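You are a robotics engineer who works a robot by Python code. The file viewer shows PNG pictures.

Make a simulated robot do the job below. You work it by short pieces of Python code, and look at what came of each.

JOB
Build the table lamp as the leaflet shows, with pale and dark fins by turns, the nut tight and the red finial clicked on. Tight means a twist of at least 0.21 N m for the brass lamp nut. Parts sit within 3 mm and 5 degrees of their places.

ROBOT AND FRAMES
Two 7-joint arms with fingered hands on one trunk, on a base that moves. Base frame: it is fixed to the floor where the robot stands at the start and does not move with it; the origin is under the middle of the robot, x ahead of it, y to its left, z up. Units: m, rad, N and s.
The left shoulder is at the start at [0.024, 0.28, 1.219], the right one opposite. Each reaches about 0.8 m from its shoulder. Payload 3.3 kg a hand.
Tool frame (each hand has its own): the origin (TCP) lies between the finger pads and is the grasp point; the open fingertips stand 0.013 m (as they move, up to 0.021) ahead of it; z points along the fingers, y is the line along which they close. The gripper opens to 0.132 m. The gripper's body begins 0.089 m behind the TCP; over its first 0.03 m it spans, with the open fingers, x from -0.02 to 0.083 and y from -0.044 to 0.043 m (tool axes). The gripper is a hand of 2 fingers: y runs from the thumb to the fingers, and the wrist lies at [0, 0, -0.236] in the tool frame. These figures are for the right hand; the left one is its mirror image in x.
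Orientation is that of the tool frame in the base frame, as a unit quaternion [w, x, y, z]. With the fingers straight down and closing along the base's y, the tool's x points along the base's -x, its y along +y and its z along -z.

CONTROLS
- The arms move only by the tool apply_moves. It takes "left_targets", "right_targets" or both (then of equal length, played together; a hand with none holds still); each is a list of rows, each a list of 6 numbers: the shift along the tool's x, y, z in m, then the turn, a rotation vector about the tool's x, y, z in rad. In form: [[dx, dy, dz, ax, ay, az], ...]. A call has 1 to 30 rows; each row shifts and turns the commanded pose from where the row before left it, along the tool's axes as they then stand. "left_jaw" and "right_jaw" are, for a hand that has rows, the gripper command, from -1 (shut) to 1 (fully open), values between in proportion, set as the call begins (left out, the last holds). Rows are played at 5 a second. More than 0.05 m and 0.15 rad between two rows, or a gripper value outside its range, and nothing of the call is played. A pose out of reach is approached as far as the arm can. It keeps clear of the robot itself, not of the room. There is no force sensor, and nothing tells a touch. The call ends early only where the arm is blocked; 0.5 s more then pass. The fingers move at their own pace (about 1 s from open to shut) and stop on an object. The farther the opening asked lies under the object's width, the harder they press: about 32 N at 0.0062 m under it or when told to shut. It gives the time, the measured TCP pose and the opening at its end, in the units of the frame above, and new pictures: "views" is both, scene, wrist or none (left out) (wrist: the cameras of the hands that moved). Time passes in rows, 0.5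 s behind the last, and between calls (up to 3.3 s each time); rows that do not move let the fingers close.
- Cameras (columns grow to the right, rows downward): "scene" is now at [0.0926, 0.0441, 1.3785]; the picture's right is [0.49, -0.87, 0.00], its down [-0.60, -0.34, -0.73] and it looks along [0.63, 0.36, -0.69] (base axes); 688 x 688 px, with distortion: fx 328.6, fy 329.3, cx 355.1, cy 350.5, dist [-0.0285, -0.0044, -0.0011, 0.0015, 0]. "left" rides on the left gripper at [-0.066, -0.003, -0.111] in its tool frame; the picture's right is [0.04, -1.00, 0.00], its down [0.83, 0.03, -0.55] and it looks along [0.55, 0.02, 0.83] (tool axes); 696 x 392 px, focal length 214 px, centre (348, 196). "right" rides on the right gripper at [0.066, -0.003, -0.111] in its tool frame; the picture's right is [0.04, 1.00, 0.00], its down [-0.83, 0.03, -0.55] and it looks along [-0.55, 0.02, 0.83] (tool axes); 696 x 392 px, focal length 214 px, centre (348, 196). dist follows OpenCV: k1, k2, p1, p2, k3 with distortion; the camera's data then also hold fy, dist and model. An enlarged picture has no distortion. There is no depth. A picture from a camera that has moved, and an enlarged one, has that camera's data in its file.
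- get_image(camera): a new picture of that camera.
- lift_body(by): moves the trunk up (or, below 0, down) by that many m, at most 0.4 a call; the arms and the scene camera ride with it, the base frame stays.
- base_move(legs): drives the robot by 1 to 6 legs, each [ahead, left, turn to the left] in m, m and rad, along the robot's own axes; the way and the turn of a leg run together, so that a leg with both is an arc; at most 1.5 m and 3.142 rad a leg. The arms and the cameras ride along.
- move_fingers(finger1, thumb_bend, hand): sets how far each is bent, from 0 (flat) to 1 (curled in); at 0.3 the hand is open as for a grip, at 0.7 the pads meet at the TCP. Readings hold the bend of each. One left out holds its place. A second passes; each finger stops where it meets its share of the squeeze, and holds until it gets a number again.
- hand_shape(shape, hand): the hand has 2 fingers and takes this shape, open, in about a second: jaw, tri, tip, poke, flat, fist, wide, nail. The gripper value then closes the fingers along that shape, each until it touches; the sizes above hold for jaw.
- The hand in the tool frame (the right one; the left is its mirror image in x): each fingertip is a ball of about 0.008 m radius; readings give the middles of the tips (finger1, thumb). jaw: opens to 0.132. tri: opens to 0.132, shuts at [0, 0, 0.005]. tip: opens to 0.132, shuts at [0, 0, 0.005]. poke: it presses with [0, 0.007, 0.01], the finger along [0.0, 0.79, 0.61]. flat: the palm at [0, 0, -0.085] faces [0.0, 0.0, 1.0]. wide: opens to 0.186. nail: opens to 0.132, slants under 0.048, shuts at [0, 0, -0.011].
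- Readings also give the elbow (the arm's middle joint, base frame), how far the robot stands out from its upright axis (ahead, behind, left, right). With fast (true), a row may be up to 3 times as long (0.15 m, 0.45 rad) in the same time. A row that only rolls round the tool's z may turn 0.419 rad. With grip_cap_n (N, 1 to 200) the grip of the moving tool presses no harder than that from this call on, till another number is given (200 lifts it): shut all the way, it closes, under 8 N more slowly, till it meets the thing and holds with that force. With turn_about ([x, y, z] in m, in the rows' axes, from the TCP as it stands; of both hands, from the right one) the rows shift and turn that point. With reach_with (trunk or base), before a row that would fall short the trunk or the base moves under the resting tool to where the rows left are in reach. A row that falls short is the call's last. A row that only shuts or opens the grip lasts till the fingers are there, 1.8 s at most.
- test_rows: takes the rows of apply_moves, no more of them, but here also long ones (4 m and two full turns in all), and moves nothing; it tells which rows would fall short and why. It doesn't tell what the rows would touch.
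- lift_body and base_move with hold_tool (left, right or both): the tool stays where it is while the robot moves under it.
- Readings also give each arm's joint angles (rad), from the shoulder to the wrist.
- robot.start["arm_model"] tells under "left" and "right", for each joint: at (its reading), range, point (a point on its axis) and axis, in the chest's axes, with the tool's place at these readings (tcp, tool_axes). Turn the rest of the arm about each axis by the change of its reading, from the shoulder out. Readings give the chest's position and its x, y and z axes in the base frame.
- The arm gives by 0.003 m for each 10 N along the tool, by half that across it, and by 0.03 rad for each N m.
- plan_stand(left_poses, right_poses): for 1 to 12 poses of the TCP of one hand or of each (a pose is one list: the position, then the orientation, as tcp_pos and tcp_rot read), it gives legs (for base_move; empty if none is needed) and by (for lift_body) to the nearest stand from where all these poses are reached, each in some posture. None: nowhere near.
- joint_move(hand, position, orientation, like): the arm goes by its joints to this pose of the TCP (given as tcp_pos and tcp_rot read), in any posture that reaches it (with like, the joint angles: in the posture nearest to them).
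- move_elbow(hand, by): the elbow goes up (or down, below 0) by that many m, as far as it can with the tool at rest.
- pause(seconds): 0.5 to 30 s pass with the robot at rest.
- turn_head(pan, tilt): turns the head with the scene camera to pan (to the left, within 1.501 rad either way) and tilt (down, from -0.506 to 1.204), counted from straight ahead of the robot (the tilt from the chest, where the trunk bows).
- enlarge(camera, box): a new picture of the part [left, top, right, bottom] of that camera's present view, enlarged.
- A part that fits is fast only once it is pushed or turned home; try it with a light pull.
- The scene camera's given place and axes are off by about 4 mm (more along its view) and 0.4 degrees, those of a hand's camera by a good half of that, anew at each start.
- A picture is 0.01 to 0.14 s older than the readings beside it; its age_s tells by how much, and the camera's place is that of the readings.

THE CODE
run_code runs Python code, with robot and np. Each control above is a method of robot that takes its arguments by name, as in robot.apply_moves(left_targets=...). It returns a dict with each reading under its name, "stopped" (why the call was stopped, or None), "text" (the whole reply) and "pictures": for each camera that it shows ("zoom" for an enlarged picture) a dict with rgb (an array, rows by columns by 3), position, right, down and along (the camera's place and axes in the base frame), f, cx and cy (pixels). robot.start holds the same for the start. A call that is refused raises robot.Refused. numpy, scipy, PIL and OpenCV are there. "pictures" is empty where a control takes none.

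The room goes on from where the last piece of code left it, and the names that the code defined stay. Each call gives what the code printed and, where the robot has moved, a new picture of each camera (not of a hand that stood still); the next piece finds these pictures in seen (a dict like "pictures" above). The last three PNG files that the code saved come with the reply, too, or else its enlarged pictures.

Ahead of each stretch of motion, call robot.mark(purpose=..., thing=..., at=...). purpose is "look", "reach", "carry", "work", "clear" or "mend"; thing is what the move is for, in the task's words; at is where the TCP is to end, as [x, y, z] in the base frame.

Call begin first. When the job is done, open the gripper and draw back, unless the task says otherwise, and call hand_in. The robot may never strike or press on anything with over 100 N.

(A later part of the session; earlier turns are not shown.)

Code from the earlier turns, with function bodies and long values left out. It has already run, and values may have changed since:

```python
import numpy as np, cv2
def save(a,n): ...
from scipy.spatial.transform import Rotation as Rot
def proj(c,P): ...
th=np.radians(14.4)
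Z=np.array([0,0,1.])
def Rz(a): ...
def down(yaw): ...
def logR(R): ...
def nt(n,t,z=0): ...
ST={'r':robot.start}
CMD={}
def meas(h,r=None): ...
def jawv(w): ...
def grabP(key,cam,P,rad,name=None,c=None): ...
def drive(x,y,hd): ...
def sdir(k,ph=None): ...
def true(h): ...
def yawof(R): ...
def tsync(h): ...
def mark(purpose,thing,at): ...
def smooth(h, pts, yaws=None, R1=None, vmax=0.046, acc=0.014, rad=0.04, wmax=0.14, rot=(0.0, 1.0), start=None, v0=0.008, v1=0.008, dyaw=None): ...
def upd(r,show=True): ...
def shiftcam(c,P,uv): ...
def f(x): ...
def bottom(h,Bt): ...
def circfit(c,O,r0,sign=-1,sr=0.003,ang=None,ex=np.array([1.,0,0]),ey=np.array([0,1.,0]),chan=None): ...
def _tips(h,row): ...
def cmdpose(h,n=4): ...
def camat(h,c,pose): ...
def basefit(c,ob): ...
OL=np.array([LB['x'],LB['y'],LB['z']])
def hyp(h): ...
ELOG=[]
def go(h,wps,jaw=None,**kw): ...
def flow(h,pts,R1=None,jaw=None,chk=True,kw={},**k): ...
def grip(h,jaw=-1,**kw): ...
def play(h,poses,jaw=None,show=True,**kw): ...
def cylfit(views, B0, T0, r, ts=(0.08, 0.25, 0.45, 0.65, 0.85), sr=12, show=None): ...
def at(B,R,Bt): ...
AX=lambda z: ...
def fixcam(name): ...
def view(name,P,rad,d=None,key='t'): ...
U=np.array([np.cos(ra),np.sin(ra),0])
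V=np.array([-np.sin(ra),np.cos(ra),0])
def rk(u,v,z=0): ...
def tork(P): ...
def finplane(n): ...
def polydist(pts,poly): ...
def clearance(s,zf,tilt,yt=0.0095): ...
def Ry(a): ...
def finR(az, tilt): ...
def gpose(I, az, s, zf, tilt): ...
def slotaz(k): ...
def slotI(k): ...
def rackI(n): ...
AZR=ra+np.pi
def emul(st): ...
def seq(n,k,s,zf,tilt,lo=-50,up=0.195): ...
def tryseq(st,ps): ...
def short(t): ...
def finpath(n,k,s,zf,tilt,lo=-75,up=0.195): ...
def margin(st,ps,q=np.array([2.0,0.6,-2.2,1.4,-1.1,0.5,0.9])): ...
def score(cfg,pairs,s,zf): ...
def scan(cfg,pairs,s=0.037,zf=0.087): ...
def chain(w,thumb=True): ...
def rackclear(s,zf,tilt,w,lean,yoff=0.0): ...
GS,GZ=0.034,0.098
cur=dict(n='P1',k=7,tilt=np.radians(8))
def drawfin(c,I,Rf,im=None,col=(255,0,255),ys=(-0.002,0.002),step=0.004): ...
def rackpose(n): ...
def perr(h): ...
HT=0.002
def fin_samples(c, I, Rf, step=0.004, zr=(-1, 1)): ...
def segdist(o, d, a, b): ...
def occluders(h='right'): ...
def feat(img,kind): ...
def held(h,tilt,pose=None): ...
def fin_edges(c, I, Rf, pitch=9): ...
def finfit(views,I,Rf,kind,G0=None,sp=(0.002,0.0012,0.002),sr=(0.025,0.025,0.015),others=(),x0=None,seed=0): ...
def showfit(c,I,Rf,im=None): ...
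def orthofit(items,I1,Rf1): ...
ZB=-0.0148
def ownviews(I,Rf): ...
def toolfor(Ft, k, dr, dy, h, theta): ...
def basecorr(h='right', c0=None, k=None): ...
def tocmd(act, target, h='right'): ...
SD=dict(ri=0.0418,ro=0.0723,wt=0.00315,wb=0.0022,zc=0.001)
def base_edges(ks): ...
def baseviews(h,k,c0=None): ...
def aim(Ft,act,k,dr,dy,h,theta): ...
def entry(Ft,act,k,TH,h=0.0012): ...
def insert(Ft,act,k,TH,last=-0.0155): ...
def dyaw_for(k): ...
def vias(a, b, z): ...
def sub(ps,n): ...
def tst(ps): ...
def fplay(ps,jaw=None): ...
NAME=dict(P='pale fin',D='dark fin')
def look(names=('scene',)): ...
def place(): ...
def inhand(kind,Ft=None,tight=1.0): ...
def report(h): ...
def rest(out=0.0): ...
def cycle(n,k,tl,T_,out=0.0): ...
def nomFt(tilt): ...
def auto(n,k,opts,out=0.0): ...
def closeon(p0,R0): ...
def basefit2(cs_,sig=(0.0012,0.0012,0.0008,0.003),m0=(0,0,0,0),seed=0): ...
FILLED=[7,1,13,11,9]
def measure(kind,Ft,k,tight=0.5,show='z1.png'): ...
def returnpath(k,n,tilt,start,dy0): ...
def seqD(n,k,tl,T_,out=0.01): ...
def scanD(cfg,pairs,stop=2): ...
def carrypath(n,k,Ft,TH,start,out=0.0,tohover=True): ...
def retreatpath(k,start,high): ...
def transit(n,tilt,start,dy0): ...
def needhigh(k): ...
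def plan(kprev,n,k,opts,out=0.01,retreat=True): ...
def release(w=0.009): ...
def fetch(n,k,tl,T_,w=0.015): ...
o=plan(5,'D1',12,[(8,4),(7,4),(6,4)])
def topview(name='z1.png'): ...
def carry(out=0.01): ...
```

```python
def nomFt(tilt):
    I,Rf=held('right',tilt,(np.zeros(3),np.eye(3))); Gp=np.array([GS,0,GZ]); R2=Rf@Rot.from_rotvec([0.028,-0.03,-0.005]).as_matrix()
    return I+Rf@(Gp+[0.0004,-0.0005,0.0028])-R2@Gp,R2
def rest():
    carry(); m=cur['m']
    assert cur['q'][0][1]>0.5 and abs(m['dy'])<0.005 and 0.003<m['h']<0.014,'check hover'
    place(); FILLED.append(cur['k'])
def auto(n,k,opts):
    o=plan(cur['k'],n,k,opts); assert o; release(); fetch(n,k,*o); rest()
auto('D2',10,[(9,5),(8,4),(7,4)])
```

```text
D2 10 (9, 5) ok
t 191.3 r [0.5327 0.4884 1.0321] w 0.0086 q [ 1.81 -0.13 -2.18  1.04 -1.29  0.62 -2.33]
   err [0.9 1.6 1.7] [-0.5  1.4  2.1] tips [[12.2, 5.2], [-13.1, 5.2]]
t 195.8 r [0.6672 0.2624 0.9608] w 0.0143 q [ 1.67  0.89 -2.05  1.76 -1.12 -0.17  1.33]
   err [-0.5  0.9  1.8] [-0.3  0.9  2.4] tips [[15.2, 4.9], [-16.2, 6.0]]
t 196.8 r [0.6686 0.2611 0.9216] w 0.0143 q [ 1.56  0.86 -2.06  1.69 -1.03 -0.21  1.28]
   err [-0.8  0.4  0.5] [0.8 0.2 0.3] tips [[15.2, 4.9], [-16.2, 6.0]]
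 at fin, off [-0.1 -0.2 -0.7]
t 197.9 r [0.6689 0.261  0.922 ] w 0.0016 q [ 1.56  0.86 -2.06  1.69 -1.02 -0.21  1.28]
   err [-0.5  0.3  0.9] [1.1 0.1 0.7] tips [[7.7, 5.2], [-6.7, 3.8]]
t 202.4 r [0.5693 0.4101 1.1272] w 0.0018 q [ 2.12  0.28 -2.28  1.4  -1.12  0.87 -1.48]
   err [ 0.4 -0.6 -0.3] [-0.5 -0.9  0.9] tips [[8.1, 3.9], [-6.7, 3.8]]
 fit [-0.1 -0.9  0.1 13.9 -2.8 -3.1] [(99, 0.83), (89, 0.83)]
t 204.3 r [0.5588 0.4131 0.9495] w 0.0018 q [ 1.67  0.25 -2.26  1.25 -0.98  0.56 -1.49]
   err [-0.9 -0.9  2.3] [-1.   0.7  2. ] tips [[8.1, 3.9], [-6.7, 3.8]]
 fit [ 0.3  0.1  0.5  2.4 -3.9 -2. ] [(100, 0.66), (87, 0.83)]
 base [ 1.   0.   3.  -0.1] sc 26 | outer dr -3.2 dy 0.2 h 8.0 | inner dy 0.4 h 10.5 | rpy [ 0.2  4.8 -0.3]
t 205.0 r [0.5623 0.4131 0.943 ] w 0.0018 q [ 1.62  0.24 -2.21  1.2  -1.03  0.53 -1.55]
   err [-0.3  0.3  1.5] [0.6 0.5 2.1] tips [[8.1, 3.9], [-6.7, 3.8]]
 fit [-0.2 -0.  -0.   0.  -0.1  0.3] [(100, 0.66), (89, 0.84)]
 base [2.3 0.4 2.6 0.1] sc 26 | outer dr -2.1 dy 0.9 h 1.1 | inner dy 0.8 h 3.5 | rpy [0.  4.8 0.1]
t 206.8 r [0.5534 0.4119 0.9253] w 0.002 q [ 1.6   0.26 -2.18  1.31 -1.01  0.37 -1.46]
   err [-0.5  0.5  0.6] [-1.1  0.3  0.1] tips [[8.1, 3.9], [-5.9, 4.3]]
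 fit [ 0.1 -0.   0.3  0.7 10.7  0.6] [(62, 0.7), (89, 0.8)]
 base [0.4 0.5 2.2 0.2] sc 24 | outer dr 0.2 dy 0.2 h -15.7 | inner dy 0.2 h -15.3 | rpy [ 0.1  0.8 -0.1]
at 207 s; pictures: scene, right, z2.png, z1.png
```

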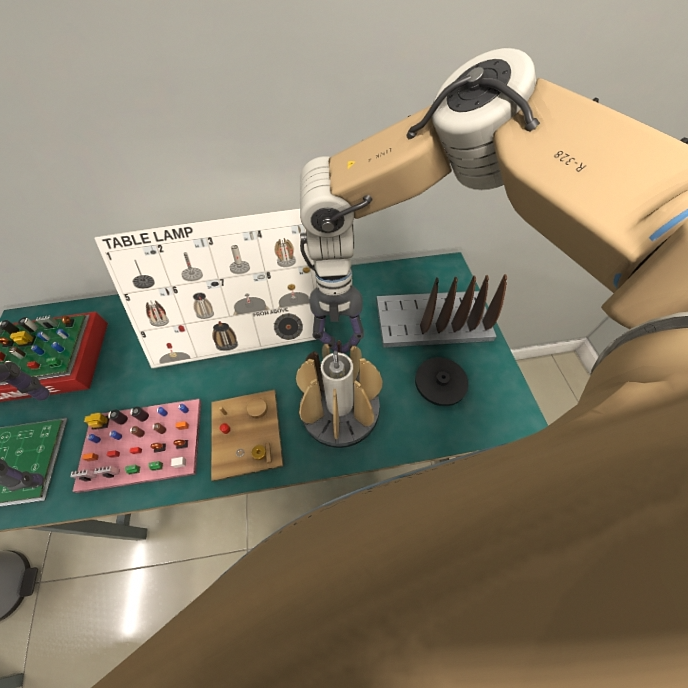

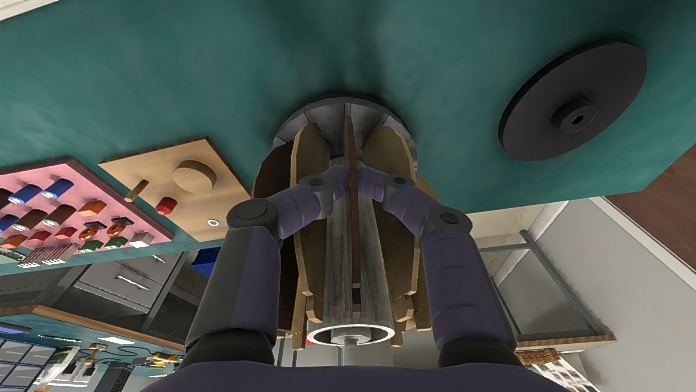

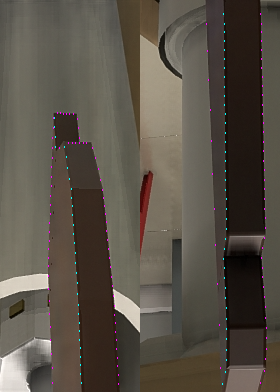

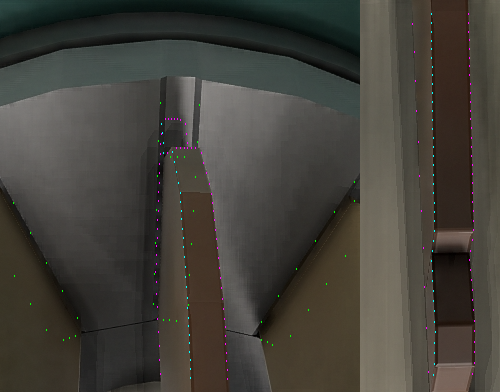

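```python
_save=save
def save(a,n):
    if n!='z2.png' or not QUIET: _save(a,n)
QUIET=True
auto('D3',8,[(9,5),(8,4),(7,4)])
```

```text
D3 8 (9, 5) ok
t 208.7 r [0.5746 0.4109 1.0319] w 0.0074 q [ 1.84  0.32 -2.13  1.39 -1.17  0.52 -1.48]
   err [ 0.2 -0.1  0.5] [ 0.2 -1.2  1.9] tips [[11.7, 5.8], [-13.3, 4.9]]
t 212.5 r [0.6714 0.2231 0.9603] w 0.0131 q [ 1.66  1.03 -2.03  1.8  -1.13 -0.19  1.23]
   err [-0.5  0.5  0.6] [-1.9  1.2  1.9] tips [[15.4, 6.4], [-15.7, 5.6]]
t 213.5 r [0.6735 0.2218 0.9232] w 0.0131 q [ 1.56  1.   -2.04  1.73 -1.03 -0.23  1.19]
   err [-1.2 -0.   1.1] [-0.3  0.5  1.3] tips [[15.4, 6.4], [-15.7, 5.6]]
 at fin, off [-0.4 -0.5  0.6]
t 214.8 r [0.6734 0.222  0.9235] w 0.0001 q [ 1.56  1.   -2.04  1.73 -1.03 -0.23  1.19]
   err [-1.3  0.1  1.3] [-0.4  0.7  1.6] tips [[6.3, 4.6], [-7.9, 2.7]]
t 218.0 r [0.5356 0.3381 1.1274] w 0.0001 q [ 2.18  0.84 -2.06  2.06 -1.1   0.48 -0.38]
   err [ 1.  -0.1  0.2] [-0.7  1.5  0.5] tips [[6.3, 4.6], [-7.9, 2.7]]
 fit [-0.1  0.3 -1.   2.9  4.1 -1.3] [(98, 0.66), (93, 0.78)]
t 219.9 r [0.5278 0.3432 0.9479] w 0.0001 q [ 1.68  0.75 -2.17  1.91 -0.82  0.06 -0.55]
   err [-0.8  0.9  0.7] [-1.7 -0.9 -0.6] tips [[6.3, 4.6], [-7.9, 2.7]]
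 fit [-0.1  0.1  0.   8.2 -8.9 -1.5] [(98, 0.62), (89, 0.79)]
 base [ 1.   0.8  2.3 -1.1] sc 38 | outer dr -2.9 dy 0.2 h 6.5 | inner dy 0.2 h 8.9 | rpy [ 0.8  4.7 -0.1]
t 221.3 r [0.5318 0.3446 0.9439] w 0.0001 q [ 1.66  0.74 -2.17  1.87 -0.82  0.09 -0.57]
   err [0.5 1.2 0.4] [0.1 0.9 0.4] tips [[6.3, 4.6], [-7.9, 2.7]]
 fit [-0.2 -0.  -0.   0.9 -2.  -0.3] [(97, 0.66), (89, 0.81)]
 base [1.7 0.3 2.2 0.2] sc 28 | outer dr -1.6 dy 0.7 h 1.3 | inner dy 0.7 h 3.7 | rpy [-0.1  4.7 -0.2]
t 223.0 r [0.5275 0.3504 0.9284] w 0.0001 q [ 1.63  0.64 -2.18  1.86 -0.86  0.02 -0.49]
   err [-0.6 -0.7  1.5] [1.5 1.3 0.9] tips [[6.3, 4.6], [-7.9, 2.7]]
 fit [0.6 0.  0.2 1.4 0.3 0.1] [(68, 0.61), (89, 0.78)]
 base [ 1.  -0.9  1.7 -0. ] sc 22 | outer dr 1.1 dy -0.7 h -13.7 | inner dy -0.8 h -13.8 | rpy [-0.  -0.1  0.2]
at 223 s; pictures: scene, right, z1.png
```

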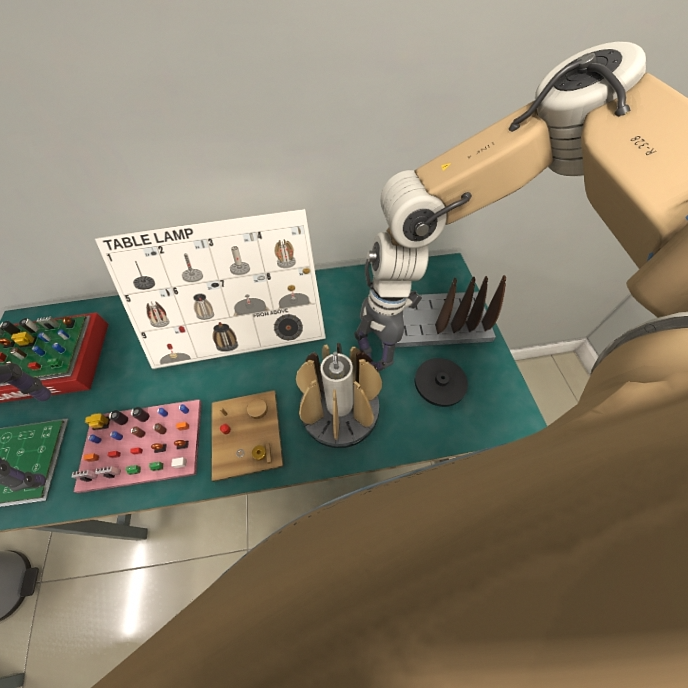

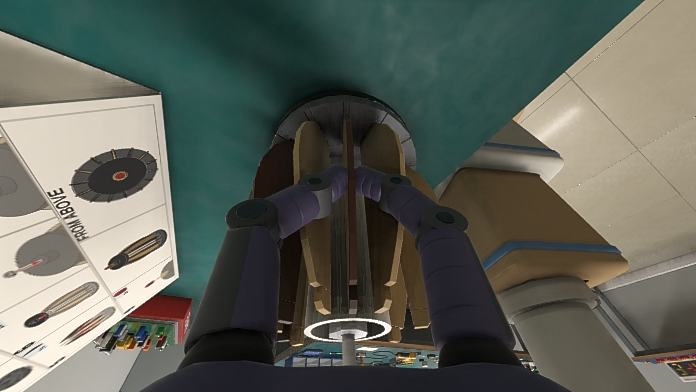

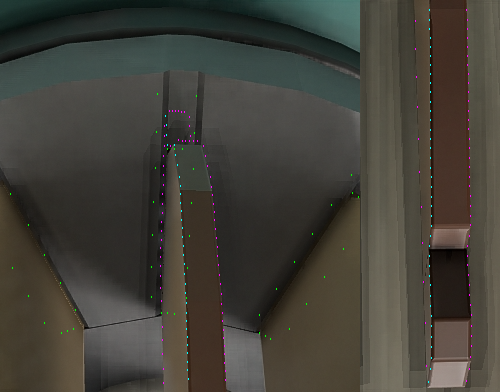

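```python
def base_edges(ks):
    E=[]
    for k in ks:
        e,t=sdir(k)
        for y in(-0.0012,0,0.0012): E+= [(OL+SD['ro']*e+y*t,t,e,0,k),(OL+SD['ri']*e+y*t,t,-e,1,k)]
        for sg in(-1,1):
            for r in (0.046,0.052,0.058,0.064,0.070,0.0745,0.0775,0.0805,0.083): E.append((OL+r*e+sg*SD['wt']*t,e,sg*t,2,k))
            for r in (0.0745,0.0775,0.0805,0.083): E.append((OL+r*e+sg*SD['wb']*t,e,sg*t,2,k))
            for r in np.linspace(0.046,0.068,5): E.append((OL+r*e+sg*SD['wb']*t-SD['zc']*Z,e,sg*t,3,k))
    return E
_,_,m=measure('D',cur['Ft'],8,0.3)
release()
b=nt(0.14,0.33); ST3=(b[0],b[1],th+np.radians(21),0.12); x,y,hd=ST['r']['robot x, y, heading']; dxy=np.array([b[0]-x,b[1]-y,0])
p0,R0=gpose(rackI('D4'),AZR,GS,GZ,np.radians(7)); mark('reach','dark fin',p0)
flow('right',[p0+0.125*Z-dxy-0.008*U],R1=R0,jaw=jawv(0.015),dyaw=-dyaw_for(8),v0=0.012)
drive(*ST3[:3]); print(ST['r']['robot x, y, heading'],ST3)
CMD['left']=cmdpose('left'); CMD['right']=cmdpose('right'); report('left'); report('right'); cur['k']=3
for n,k in(('D4',0),('D5',2),('D6',4),('D7',6)): plan(3,n,k,[(8,4),(7,4),(6,4),(5,4)],retreat=False)
c=topview()
```

```text
fit [-0.  -0.  -0.   0.  -0.2 -0. ] [(68, 0.61), (89, 0.78)]
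 base [ 0.4 -1.5  2.2  0. ] sc 57 | outer dr 1.0 dy 0.2 h -14.3 | inner dy 0.1 h -14.4 | rpy [-0.  -0.1  0.1]
t 225.3 r [0.5382 0.3333 1.0324] w 0.0082 q [ 1.9   0.77 -2.09  2.02 -1.06  0.2  -0.42]
   err [-0.9  0.1  3.3] [-0.7 -0.5  2.4] tips [[12.5, 4.8], [-13.0, 3.8]]
t 229.6 r [0.735  0.1673 1.0479] w 0.015 q [ 1.99  1.09 -2.13  1.56 -1.31  0.09  0.92]
   err [ 2.2 -0.2  0.2] [ 0.4 -0.7  0.4] tips [[15.9, 5.6], [-16.7, 2.9]]
t 231.3 l [0.2307 0.7661 1.1007] w 0.103 q [ 2.18  0.45 -2.2   1.89 -1.08  0.41 -0.35] | r [0.669  0.1769 1.0465] w 0.015 q [ 1.99  1.09 -2.13  1.56 -1.31  0.09  0.93]
[0.0552, 0.3543, 0.617] (np.float64(0.05353397979360627), np.float64(0.35444902737552797), np.float64(0.6178465552059926), 0.12)
   err [-0.8 -0.4  1.7] [0.4 0.1 0.8] tips [[57.9, 5.3], [-58.5, 4.0]]
   err [ 0.9  0.7 -0.2] [-0.2 -0.3 -1. ] tips [[15.9, 5.6], [-16.7, 2.9]]
code34:13: RuntimeWarning: invalid value encountered in divide
  s=np.linspace(0,L,1500); u=np.clip((s/L-rot[0])/(rot[1]-rot[0]),0,1); f=ndi.gaussian_filter1d(u,25,mode='nearest'); f=(f-f[0])/(f[-1]-f[0])
Traceback (most recent call last):
  File "code89", line 19, in <module>
    for n,k in(('D4',0),('D5',2),('D6',4),('D7',6)): plan(3,n,k,[(8,4),(7,4),(6,4),(5,4)],retreat=False)
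                                                     ~~~~^^^^^^^^^^^^^^^^^^^^^^^^^^^^^^^^^^^^^^^^^^^^^^^
  File "code84", line 20, in plan
    rp,g0=transit(n,np.radians(tl),r0[-1],dyaw_for(kprev)); Ft=nomFt(np.radians(tl)); cp=carrypath(n,k,Ft,np.radians(T_),g0,out)
          ~~~~~~~^^^^^^^^^^^^^^^^^^^^^^^^^^^^^^^^^^^^^^^^^
  File "code84", line 15, in transit
    return smooth('right',pts,R1=R0,start=start,rot=(0,(S[-2]-0.02)/S[-1]),dyaw=dy,rad=0.03,v0=0.012,v1=0.008,wmax=0.3 if abs(dy)>2 else 0.14,vmax=0.055 if abs(dy)>2 else 0.046,acc=0.018),(p0,R0)
           ~~~~~~^^^^^^^^^^^^^^^^^^^^^^^^^^^^^^^^^^^^^^^^^^^^^^^^^^^^^^^^^^^^^^^^^^^^^^^^^^^^^^^^^^^^^^^^^^^^^^^^^^^^^^^^^^^^^^^^^^^^^^^^^^^^^^^^^^^^^^^^^^^^^^^^^^^^^^^^^^^^^^^^^^^^^^^^^^
  File "code34", line 18, in smooth
    t=np.r_[0,np.cumsum(ds/((v[1:]+v[:-1])/2))]; n=max(1,int(np.ceil(t[-1]))); sk=np.interp(np.arange(1,n+1)*t[-1]/n,t,s); out=[]
                                                         ~~~^^^^^^^^^^^^^^^^
ValueError: cannot convert float NaN to integer
at 231 s; pictures: scene, right, left, z1.png
```

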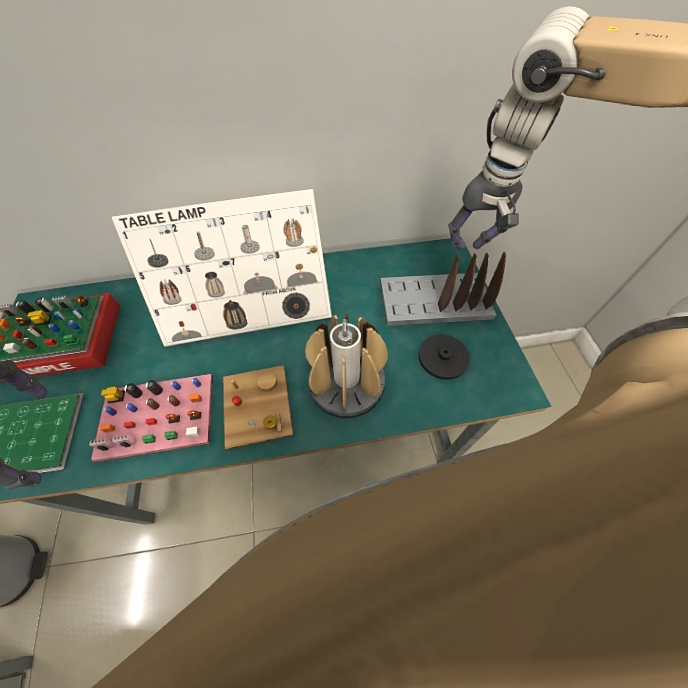

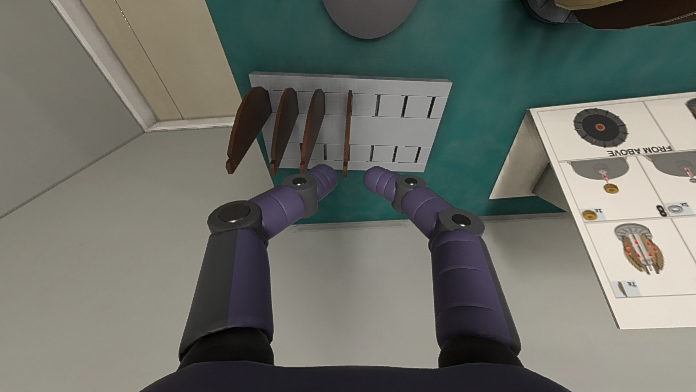

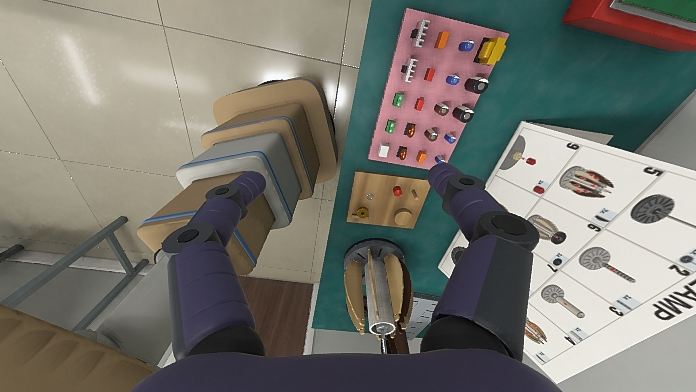

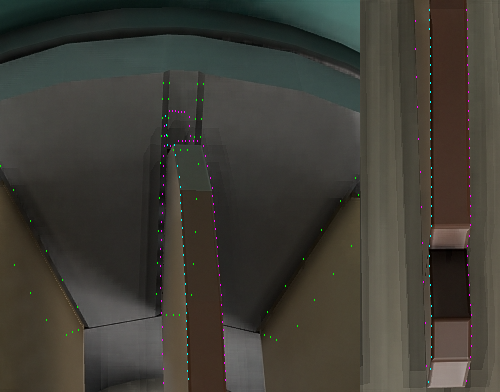

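```python
def transit(n,tilt,start,dy0):
    p,R=start; p0,R0=gpose(rackI(n),AZR,GS,GZ,tilt); c=p0+0.105*Z-0.006*U; pts=[c,p0+0.036*Z]
    if p[2]>1.06: m=p+(c-p)*0.55; m[2]=p[2]; pts.insert(0,m)
    P=np.array([p]+pts); S=np.r_[0,np.cumsum(np.linalg.norm(np.diff(P,axis=0),axis=1))]; dy=-dy0+((yawof(R0)-yawof(R)+dy0+np.pi)%(2*np.pi)-np.pi)
    return smooth('right',pts,R1=R0,start=start,rot=(0,max(0.3,(S[-2]-0.02)/S[-1])),dyaw=dy,rad=0.03,v0=0.012,v1=0.008,wmax=0.3 if abs(dy)>2 else 0.14,vmax=0.055 if abs(dy)>2 else 0.046,acc=0.018),(p0,R0)
O_={n:plan(3,n,k,[(8,4),(7,4),(6,4),(5,4)],retreat=False) for n,k in(('D4',0),('D5',2),('D6',4),('D7',6))}
assert all(O_.values())
c=topview('z3.png')
fetch('D4',0,*O_['D4']); rest()
```

```text
D4 0 (8, 4) r17 joint 3 0.03 0.384
D4 0 (7, 4) r17 joint 3 0.01 0.14
D4 0 (6, 4) ok
D5 2 (8, 4) ok
D6 4 (8, 4) ok
D7 6 (8, 4) r13 joint 3, 5 (1 is at the shoul 0.02 0.07
D7 6 (7, 4) r13 joint 3, 5 (1 is at the shoul 0.017 0.052
D7 6 (6, 4) r13 joint 3, 5 (1 is at the shoul 0.013 0.035
D7 6 (5, 4) r13 joint 3, 5 (1 is at the shoul 0.012 0.035
Traceback (most recent call last):
  File "code90", line 8, in <module>
    assert all(O_.values())
           ~~~^^^^^^^^^^^^^
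AssertionError
at 231 s; pictures: scene
```

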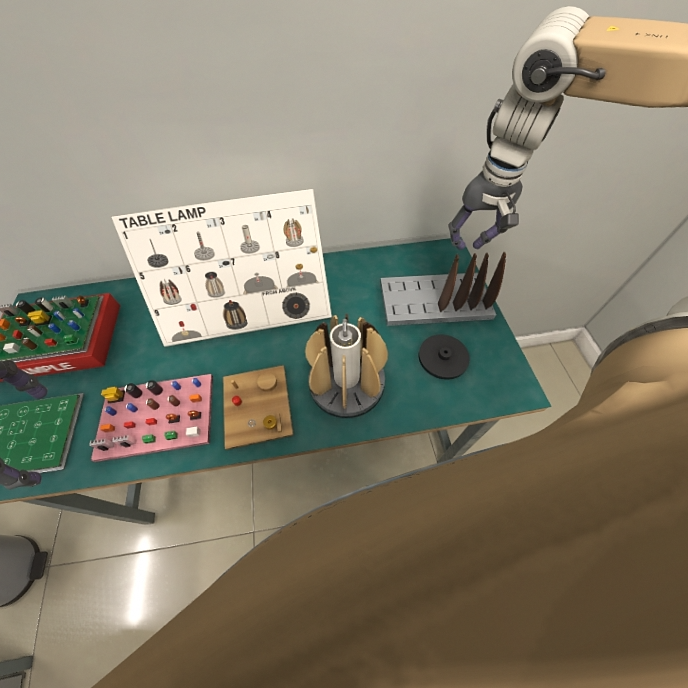

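```python
def vias(a,b,z,rv=0.086):
    d=(b-a)[:2]; s=np.clip((OL-a)[:2]@d/(d@d),0,1); r=np.linalg.norm((a-OL)[:2]+s*d)
    if r>0.066: return []
    aa=np.arctan2(*(a-OL)[1::-1]); ab=np.arctan2(*(b-OL)[1::-1]); da=(ab-aa)%(2*np.pi)
    if da>np.radians(185): da-=2*np.pi
    n=1 if abs(da)<np.radians(140) else 2
    return [np.array([OL[0]+rv*np.cos(x),OL[1]+rv*np.sin(x),z]) for x in ab-np.sign(da)*np.radians(45)*np.arange(n,0,-1)]
def carrypath(n,k,Ft,TH,start,out=0.0,tohover=True):
    p,R=start; pu=p+0.205*Z-0.05*U+(0.035+0.025*max(0,int(n[1])-4))*V; ph,Rh=toolfor(Ft,k,-0.002,0,0.008,TH); top=ph.copy(); top[2]=pu[2]; top+=out*sdir(k)[0]
    pts=[p+0.045*Z,pu]+vias(pu,top,pu[2])+[top]+([ph] if tohover else [])
    P=np.array([p]+pts); S=np.r_[0,np.cumsum(np.linalg.norm(np.diff(P,axis=0),axis=1))]; dy=dyaw_for(k)+((yawof(Rh)-yawof(R)-dyaw_for(k)+np.pi)%(2*np.pi)-np.pi)
    iend=-2 if tohover else -1
    return smooth('right',pts,R1=Rh,start=start,rot=((S[2]-0.03)/S[-1],min(1,S[iend]/S[-1])),dyaw=dy,rad=0.035,v0=0.006,v1=0.006,wmax=0.3 if abs(dy)>2 else 0.14,vmax=0.055 if abs(dy)>2 else 0.046,acc=0.018)
O_={n:plan(3,n,k,[(8,4),(7,4),(6,4),(5,4)],retreat=False) for n,k in(('D4',0),('D7',6))}
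assert all(O_.values())
cp=carrypath('D4',0,nomFt(0.12),0.07,gpose(rackI('D4'),AZR,GS,GZ,0.12),0.01,False); print('min r',min(np.linalg.norm((p-OL)[:2]) for p,R in cp))
fetch('D4',0,*O_['D4']); rest()
```

```text
D4 0 (8, 4) r23 the robot's body 0.005 0.0
D4 0 (7, 4) ok
D7 6 (8, 4) ok
min r 0.0796123744762202
t 232.6 r [0.6808 0.1819 0.959 ] w 0.015 q [ 1.71  1.02 -2.13  1.42 -1.05  0.04  0.88]
   err [ 1.5  0.1 -0.2] [ 1.6 -0.4  0.5] tips [[14.9, 5.4], [-16.7, 2.9]]
t 233.6 r [0.6781 0.183  0.9225] w 0.015 q [ 1.6   1.   -2.13  1.36 -0.96  0.03  0.87]
   err [ 1.1  0.8 -0.2] [-0.1  0.4  0.1] tips [[14.9, 5.4], [-16.7, 2.9]]
 at fin, off [-0.2  0.9 -0.1]
t 234.8 r [0.678  0.1834 0.9225] w 0.0 q [ 1.6   1.   -2.13  1.36 -0.96  0.03  0.87]
   err [ 1.   1.2 -0.2] [-0.2  0.8  0.1] tips [[6.7, 4.4], [-7.9, 4.3]]
t 240.4 r [0.4596 0.4954 1.1291] w 0.0 q [ 2.21 -0.23 -2.36  1.31 -1.08  0.87 -2.89]
   err [ 8.2 -3.5  1.6] [ 6.5 -2.2  1.7] tips [[6.7, 4.4], [-7.9, 4.3]]
 fit [-0.2  0.5 -0.2  5.3 -2.4 -1.3] [(99, 0.81), (89, 0.89)]
t 242.8 r [0.458  0.4894 0.9491] w 0.0 q [ 1.74 -0.26 -2.45  1.18 -0.98  0.52 -2.83]
   err [ 7.8 -0.7  1.1] [ 5.9 -0.7  1.8] tips [[6.7, 4.4], [-7.9, 4.3]]
 fit [ 0.  -0.  -0.2  2.6 -5.4 -0.1] [(100, 0.72), (91, 0.83)]
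 base [0.7 0.7 1.6 0.6] sc 64 | outer dr -2.2 dy -2.4 h 6.8 | inner dy -0.4 h 8.9 | rpy [ 0.2  3.9 -3.9]
t 243.7 r [0.4557 0.489  0.9432] w 0.0 q [ 1.72 -0.25 -2.41  1.19 -1.02  0.46 -2.9 ]
   err [ 7.8 -0.3 -0.1] [ 7.  -0.9  1.2] tips [[6.7, 4.4], [-7.9, 4.3]]
 fit [ 0.1 -0.2  0.2  5.5 -1.2 -0.8] [(99, 0.72), (89, 0.86)]
 base [0.  1.3 1.7 0.6] sc 69 | outer dr -1.3 dy 0.1 h 0.3 | inner dy 0.2 h 2.2 | rpy [ 0.4  3.7 -0.2]
t 245.4 r [0.4564 0.4831 0.9271] w 0.0 q [ 1.71 -0.16 -2.38  1.31 -0.95  0.33 -2.86]
   err [ 6.7 -0.8  0.2] [ 6.9 -0.7  0.3] tips [[6.7, 4.4], [-7.9, 4.3]]
 fit [ 0.3 -0.   0.3  2.6  7.4 -0.7] [(66, 0.72), (89, 0.77)]
 base [-0.7  0.4  1.6  0.4] sc 56 | outer dr 0.2 dy -0.0 h -14.7 | inner dy 0.1 h -14.5 | rpy [-0.2  0.3 -0.3]
at 245 s; pictures: scene, right, z1.png
```

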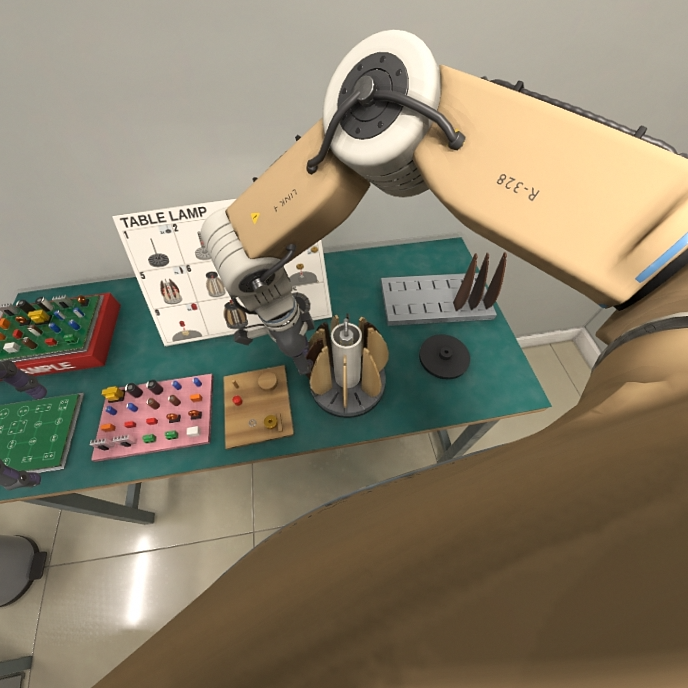

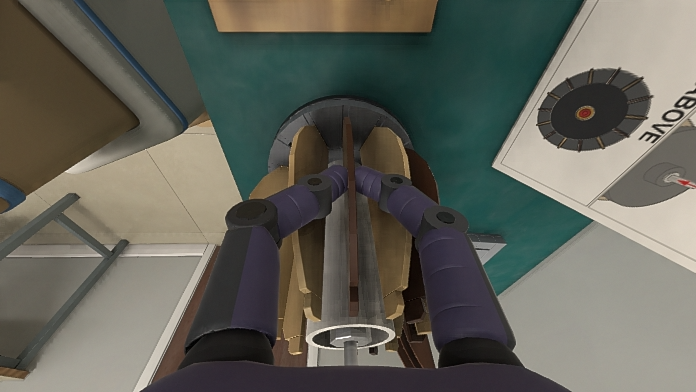

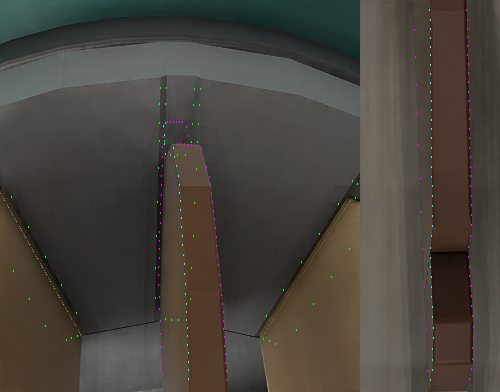

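```python
def report(h):
    pc,Rc=CMD[h]; p,R=true(h); pm,Rm=meas(h); e=np.r_[p-pc,logR(R@Rc.T)]
    if np.linalg.norm(e[:3])>0.005 or np.linalg.norm(e[3:])>0.018:
        p2,R2=cmdpose(h); print('   big err',(e*1000).round(1),'aim differs by',((p2-pc)*1000).round(1),(logR(R2@Rc.T)*1000).round(1))
        if np.linalg.norm(p2-pc)>0.0015 or np.linalg.norm(logR(R2@Rc.T))>0.004: CMD[h]=pc,Rc=p2,R2; e=np.r_[p-pc,logR(R@Rc.T)]
    e2=np.r_[pm-pc,logR(Rm@Rc.T)]; ELOG.append((h,e,e2))
    print('   err',(e[:3]*1000).round(1),(e2[:3]*1000).round(1),'tips',(np.array(ST['r'][h+'_fingertips'])[:,1:]*1000).round(1).tolist())
    return e
report('right')
auto('D5',2,[(8,4),(7,4),(6,4),(5,4)])
```

```text
big err [  6.7  -0.8   0.2   3.1   0.1 -73.7] aim differs by [ 6.7 -0.8  0.5] [  1.3   0.5 -69. ]
   err [-0.1  0.  -0.3] [ 0.2  0.1 -0.1] tips [[6.7, 4.4], [-7.9, 4.3]]
D5 2 (8, 4) ok
t 247.7 r [0.453  0.504  1.0703] w 0.0091 q [ 2.05 -0.15 -2.24  1.39 -1.1   0.59 -2.88]
   err [ 1.4  1.9 -0.1] [1.7 1.6 0.3] tips [[12.1, 5.3], [-12.8, 5.0]]
t 252.8 r [0.6865 0.1428 0.9604] w 0.0154 q [ 1.67  1.14 -2.05  1.41 -1.08  0.01  0.76]
   err [ 2.5 -0.5 -0. ] [1.7 0.1 1.9] tips [[15.3, 5.6], [-15.3, 4.0]]
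t 253.8 r [0.6826 0.143  0.9214] w 0.0154 q [ 1.56  1.1  -2.06  1.36 -0.97 -0.    0.76]
   err [-0.6  2.5 -0.3] [-0.9  0.3 -0.7] tips [[15.3, 5.6], [-15.3, 4.0]]
 at fin, off [-2.   1.8 -0.8]
t 255.1 r [0.6825 0.1432 0.9215] w 0.0023 q [ 1.56  1.11 -2.06  1.37 -0.97 -0.    0.76]
   err [-0.6  2.6 -0.3] [-1.   0.5 -0.6] tips [[5.2, 4.2], [-8.3, 3.0]]
t 258.7 r [0.3922 0.4468 1.1289] w 0.0023 q [ 2.22  0.   -1.91  1.98 -1.26  0.4   2.93]
   err [0.4 1.1 2. ] [0.2 0.5 1.8] tips [[5.2, 4.2], [-8.3, 3.0]]
 fit [-2.5  0.6  1.   7.3  2.6 -1.4] [(91, 0.8), (87, 0.86)]
t 261.3 r [0.3977 0.445  0.946 ] w 0.0016 q [ 1.71 -0.08 -2.16  1.81 -1.18 -0.1   2.9 ]
   err [-0.7  0.4  1.4] [-1.3  1.4  0.2] tips [[7.0, 5.1], [-8.3, 3.0]]
 fit [  0.1  -0.1   0.6  14.3 -12.2  -2.5] [(100, 0.73), (87, 0.87)]
 base [-0.9 -0.8  2.2  0.2] sc 59 | outer dr -0.0 dy 0.2 h 7.0 | inner dy 0.3 h 8.7 | rpy [ 0.7  3.3 -0.1]
t 262.0 r [0.3988 0.443  0.9412] w 0.0016 q [ 1.69 -0.09 -2.17  1.8  -1.18 -0.12  2.9 ]
   err [-0.6  0.6 -0.6] [-0.1  0.6  1. ] tips [[7.0, 5.1], [-8.3, 3.0]]
 fit [ 0.   0.   0.2  0.2 -1.   0.3] [(99, 0.66), (88, 0.88)]
 base [-2.1  0.5  1.6  0.6] sc 55 | outer dr -3.1 dy 1.5 h 0.2 | inner dy 1.6 h 2.2 | rpy [ 0.6  3.9 -0.1]
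t 262.6 r [0.396  0.4426 0.9408] w 0.0016 q [ 1.69 -0.1  -2.17  1.82 -1.18 -0.14  2.92]
   err [-0.5 -0.2 -0.2] [-1.6 -0.9 -0.6] tips [[7.0, 5.1], [-8.3, 3.0]]
 fit [-0.  -0.   0.1  0.7 -0.9 -0.9] [(100, 0.72), (88, 0.89)]
 base [-1.7  0.1  1.9  1.2] sc 57 | outer dr -1.8 dy 0.4 h 1.8 | inner dy 0.4 h 3.9 | rpy [-0.   4.  -0.1]
t 264.4 r [0.4036 0.4421 0.925 ] w 0.0016 q [ 1.62  0.   -2.13  1.79 -1.17 -0.19  2.81]
   err [-0.8  1.7  0.4] [0.2 0.8 0.1] tips [[7.0, 5.1], [-8.5, 3.5]]
 fit [ 0.2 -0.   0.  12.6  4.5 -1.1] [(66, 0.67), (89, 0.85)]
 base [-1.7  0.6  2.2 -0.3] sc 53 | outer dr 0.1 dy -0.2 h -15.2 | inner dy -0.1 h -15.0 | rpy [ 0.4  0.4 -0.2]
at 264 s; pictures: scene, right, z1.png
```

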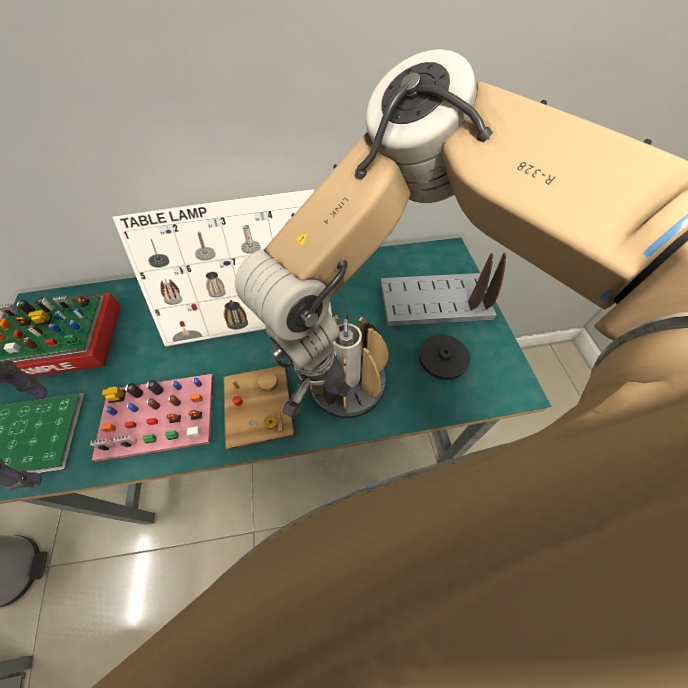

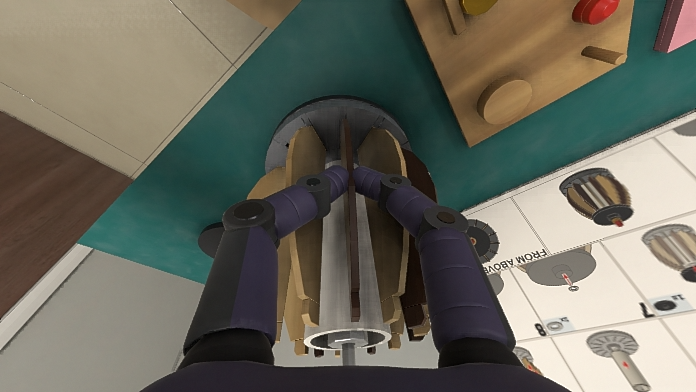

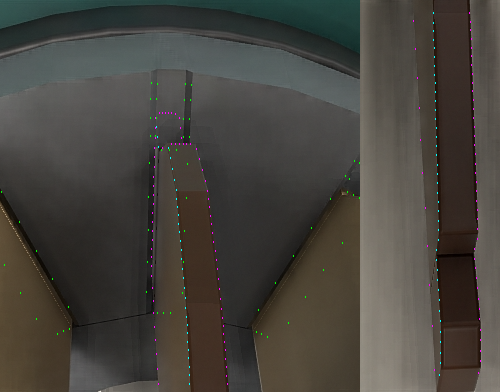

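```python
auto('D6',4,[(8,4),(7,4),(6,4),(5,4)])
```

```text
D6 4 (8, 4) ok
t 266.9 r [0.3849 0.45   1.0704] w 0.0087 q [ 2.05  0.02 -1.94  2.02 -1.22  0.19  2.98]
   err [ 0.1  0.1 -0.5] [-0.2  0.5  0.4] tips [[12.3, 4.7], [-12.5, 4.9]]
t 270.6 r [0.6922 0.1018 0.958 ] w 0.0147 q [ 1.77  1.2  -2.21  1.38 -1.02  0.07  0.68]
   err [ 2.7  0.4 -2.1] [ 1.6 -1.3 -0.5] tips [[15.1, 5.1], [-16.1, 5.8]]
t 271.6 r [0.69   0.1024 0.9228] w 0.0147 q [ 1.65  1.16 -2.21  1.34 -0.91  0.06  0.7 ]
   err [1.8 1.2 0.9] [ 0.9 -0.8 -0.6] tips [[15.1, 5.1], [-16.1, 5.8]]
 at fin, off [0.1 0.7 1.4]
t 272.7 r [0.6897 0.1023 0.9228] w 0.0008 q [ 1.65  1.17 -2.21  1.34 -0.91  0.06  0.7 ]
   err [1.5 1.1 1. ] [ 0.6 -0.9 -0.6] tips [[8.8, 5.1], [-6.2, 4.1]]
t 276.4 r [0.3922 0.3668 1.1285] w 0.0005 q [ 2.74  0.07 -2.48  2.52 -0.43  0.11  2.19]
   err [-0.8  1.3  0.1] [-1.8  0.2  0.1] tips [[9.1, 3.0], [-4.8, 4.1]]
 fit [-0.7 -2.  -0.5  8.8  0.   1.9] [(97, 0.79), (91, 0.76)]
t 278.8 r [0.4028 0.3691 0.9498] w 0.001 q [ 1.84  0.16 -2.4   2.3  -0.88 -0.5   2.1 ]
   err [-0.9  1.4  0.8] [-0.9  0.3  1.4] tips [[7.8, 4.0], [-6.4, 3.3]]
 fit [-0.4  0.1 -0.1 -4.6 -4.8 -1. ] [(98, 0.63), (89, 0.82)]
 base [-1.6  0.2  1.5  1.1] sc 63 | outer dr -3.1 dy -0.4 h 7.4 | inner dy -0.4 h 9.2 | rpy [-0.1  3.6 -0. ]
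t 279.6 r [0.4022 0.3675 0.9427] w 0.001 q [ 1.78  0.18 -2.36  2.3  -0.95 -0.53  2.1 ]
   err [-0.4  1.  -1. ] [ 0.3 -0.1  0.3] tips [[7.8, 4.0], [-6.4, 3.3]]
 fit [-0.2 -0.  -0.  -0.6 -2.3  0.5] [(98, 0.58), (89, 0.84)]
 base [-1.6 -0.6  1.3  1.1] sc 68 | outer dr -2.5 dy -0.7 h -0.1 | inner dy -0.7 h 2.0 | rpy [-0.3  4.  -0.1]
t 281.3 r [0.4068 0.3702 0.9278] w 0.0011 q [ 1.65  0.3  -2.25  2.17 -1.   -0.47  1.91]
   err [-1.2  1.2 -1.5] [0.  0.2 0.1] tips [[7.8, 4.0], [-6.4, 3.3]]
 fit [ 0.4  0.1  0.2  2.6  7.  -0.6] [(65, 0.57), (89, 0.84)]
 base [-1.2 -0.6  1.3  0.2] sc 51 | outer dr 0.6 dy -0.1 h -15.8 | inner dy -0.1 h -15.7 | rpy [ 0.2  0.3 -0. ]
at 281 s; pictures: scene, right, z1.png
```

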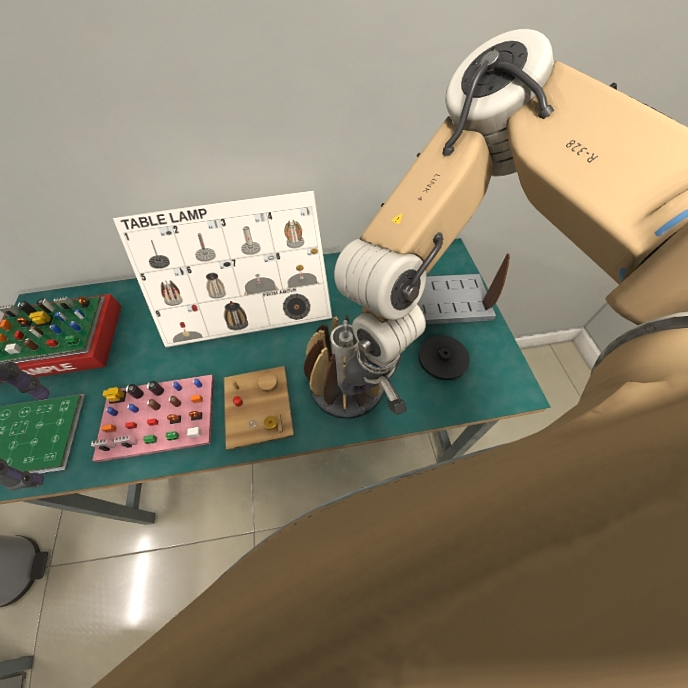

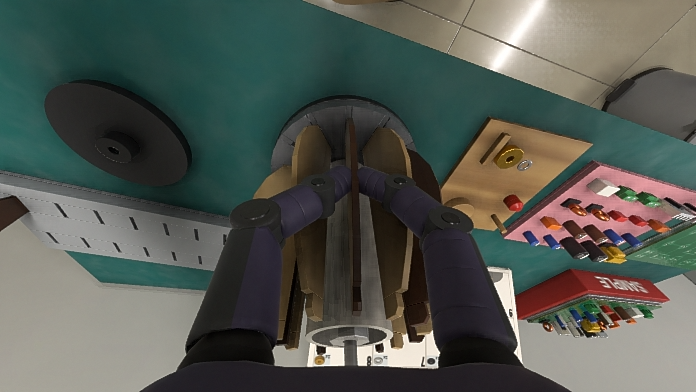

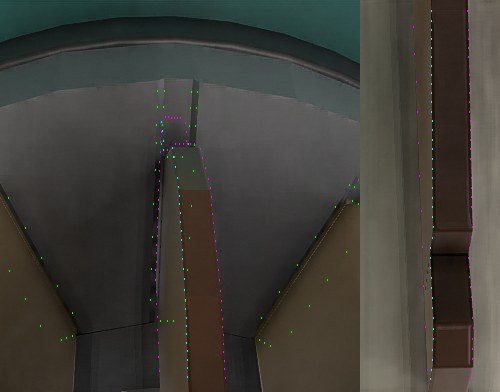

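```python
auto('D7',6,[(8,4),(7,4),(6,4),(5,4)])
```

```text
D7 6 (8, 4) ok
t 283.4 r [0.3879 0.3615 1.0305] w 0.0097 q [ 1.96  0.31 -2.07  2.47 -1.14 -0.21  2.2 ]
   err [-1.2  1.1  1.6] [-1.1  0.7  0.5] tips [[11.7, 4.9], [-13.1, 3.9]]
t 287.0 r [0.6971 0.0634 0.9589] w 0.0165 q [ 1.72  1.26 -2.13  1.3  -1.05  0.08  0.54]
   err [0.6 1.3 1.4] [ 0.8 -0.2  0.4] tips [[16.0, 5.4], [-15.7, 3.8]]
t 288.0 r [0.6952 0.0629 0.921 ] w 0.0165 q [ 1.58  1.23 -2.14  1.25 -0.92  0.09  0.56]
   err [ 0.5  1.  -0.6] [-0.8  0.2 -0.8] tips [[16.0, 5.4], [-15.7, 3.8]]
 at fin, off [-0.2 -0.1 -1.3]
t 289.3 r [0.6954 0.0629 0.9211] w 0.0028 q [ 1.58  1.23 -2.14  1.25 -0.92  0.09  0.56]
   err [ 0.8  1.  -0.4] [-0.6  0.2 -0.7] tips [[8.6, 4.0], [-7.3, 3.7]]
t 293.7 r [0.4578 0.3179 1.1278] w 0.0032 q [ 2.31  0.94 -2.05  2.42 -1.14  0.24  0.73]
   err [ 0.9 -0.7  1.3] [ 0.1 -0.5  1. ] tips [[8.6, 4.0], [-7.3, 3.7]]
 fit [-1.  -0.5  1.2 -5.5  8.6  1.7] [(94, 0.76), (92, 0.73)]
t 295.5 r [0.4584 0.3266 0.9466] w 0.0032 q [ 1.68  0.85 -2.17  2.21 -0.87 -0.33  0.45]
   err [-0.7  0.4  1.9] [-1.2 -1.3  0.5] tips [[8.6, 4.0], [-7.3, 3.7]]
 fit [ 0.   0.   0.3  3.7 -7.2 -0.9] [(98, 0.62), (87, 0.84)]
 base [-0.3  0.8  2.6 -0.2] sc 58 | outer dr -1.4 dy -0.4 h 7.3 | inner dy -0.4 h 9.2 | rpy [ 0.1  3.6 -0.1]
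t 296.3 r [0.4613 0.3279 0.9404] w 0.0032 q [ 1.66  0.86 -2.18  2.19 -0.85 -0.34  0.42]
   err [ 0.  -1.4  1.2] [1.  0.4 0.2] tips [[8.6, 4.0], [-7.3, 3.7]]
 fit [-0.1  0.   0.1  0.3 -1.4  0.1] [(98, 0.59), (87, 0.87)]
 base [ 0.2 -1.6  2.4 -0.1] sc 52 | outer dr -2.4 dy 0.1 h 1.0 | inner dy 0.1 h 3.0 | rpy [-0.  4. -0.]
t 298.2 r [0.4605 0.3331 0.9234] w 0.0031 q [ 1.63  0.75 -2.17  2.1  -0.89 -0.3   0.47]
   err [ 0.3  0.5 -0.7] [-0.7  0.3 -0.9] tips [[8.6, 4.0], [-6.4, 2.3]]
 fit [ 0.2 -0.1  0.3  9.6  3.1 -1.2] [(64, 0.56), (89, 0.86)]
 base [ 1.6 -2.1  2.5  0.4] sc 45 | outer dr -2.0 dy -0.3 h -17.1 | inner dy -0.2 h -17.2 | rpy [ 0.7 -0.  -0.2]
Traceback (most recent call last):
  File "code94", line 2, in <module>
    auto('D7',6,[(8,4),(7,4),(6,4),(5,4)])
    ~~~~^^^^^^^^^^^^^^^^^^^^^^^^^^^^^^^^^^
  File "code87", line 10, in auto
    o=plan(cur['k'],n,k,opts); assert o; release(); fetch(n,k,*o); rest()
                                                                   ~~~~^^
  File "code87", line 8, in rest
    place(); FILLED.append(cur['k'])
    ~~~~~^^
  File "code75", line 13, in place
    assert m['h']<-0.0135 and abs(m['dr'])<0.002 and abs(m['dy'])<0.0012,'not seated'
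           ^^^^^^^^^^^^^^^^^^^^^^^^^^^^^^^^^^^^^^^^^^^^^^^^^^^^^^^^^^^^^
AssertionError: not seated
at 298 s; pictures: scene, right, z1.png
```

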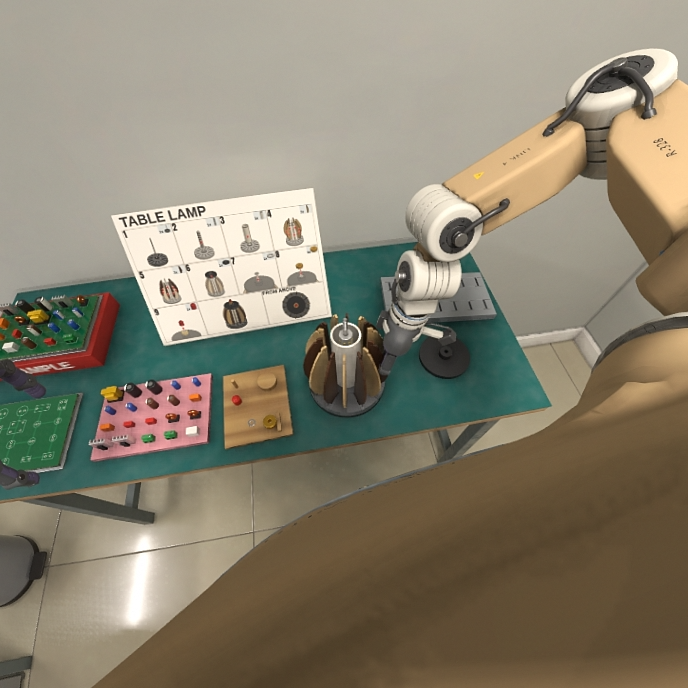

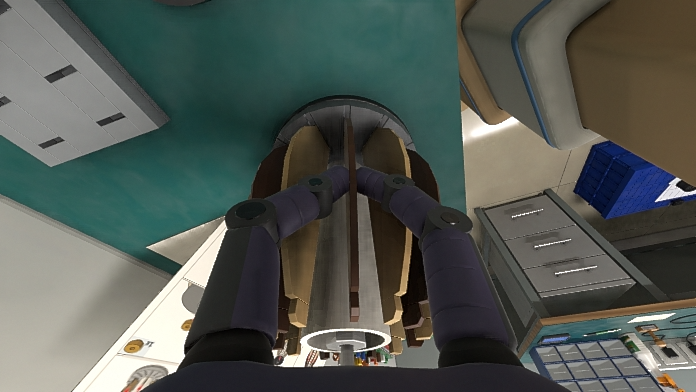

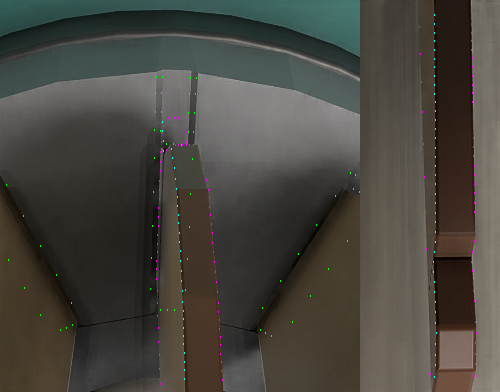

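```python
FILLED.append(6); QUIET=False
release()
CAP=np.array([0.5591,0.1816,0.825]); RC=down(th+np.radians(60))
mark('reach','top cap',CAP-[0,0,0.001])
p,R=CMD['right']
flow('right',[[CAP[0]-0.01,CAP[1]+0.03,0.99],CAP+[0,0,0.06],CAP+[0,0,0.03]],R1=RC,jaw=jawv(0.05),rot=(0,0.6),v0=0.012)
c=topview('z1.png')
z=grabP('j_r_cap','right',CAP-[0,0,0.01],0.065,'z2.png')
z=grabP('j_l_lamp','left',AX(0.93),0.1,'z3.png')
```

```text
t 300.1 r [0.4585 0.3122 1.0303] w 0.0081 q [ 1.95  0.88 -2.08  2.34 -1.1  -0.07  0.64]
   err [2.9 0.7 1.1] [ 1.3 -1.   0.3] tips [[12.3, 5.3], [-11.2, 5.4]]
t 302.9 r [0.5581 0.1812 0.8559] w 0.0496 q [ 1.42  1.04 -2.14  1.67 -0.87 -0.14 -0.08]
   err [-1.  -0.1 -0.7] [-1.  -0.4  0.9] tips [[33.4, 5.4], [-32.5, 4.9]]
base [ 0.2 -0.6  0.   0.5] 41
at 303 s; pictures: scene, right, z1.png, z2.png, z3.png
```

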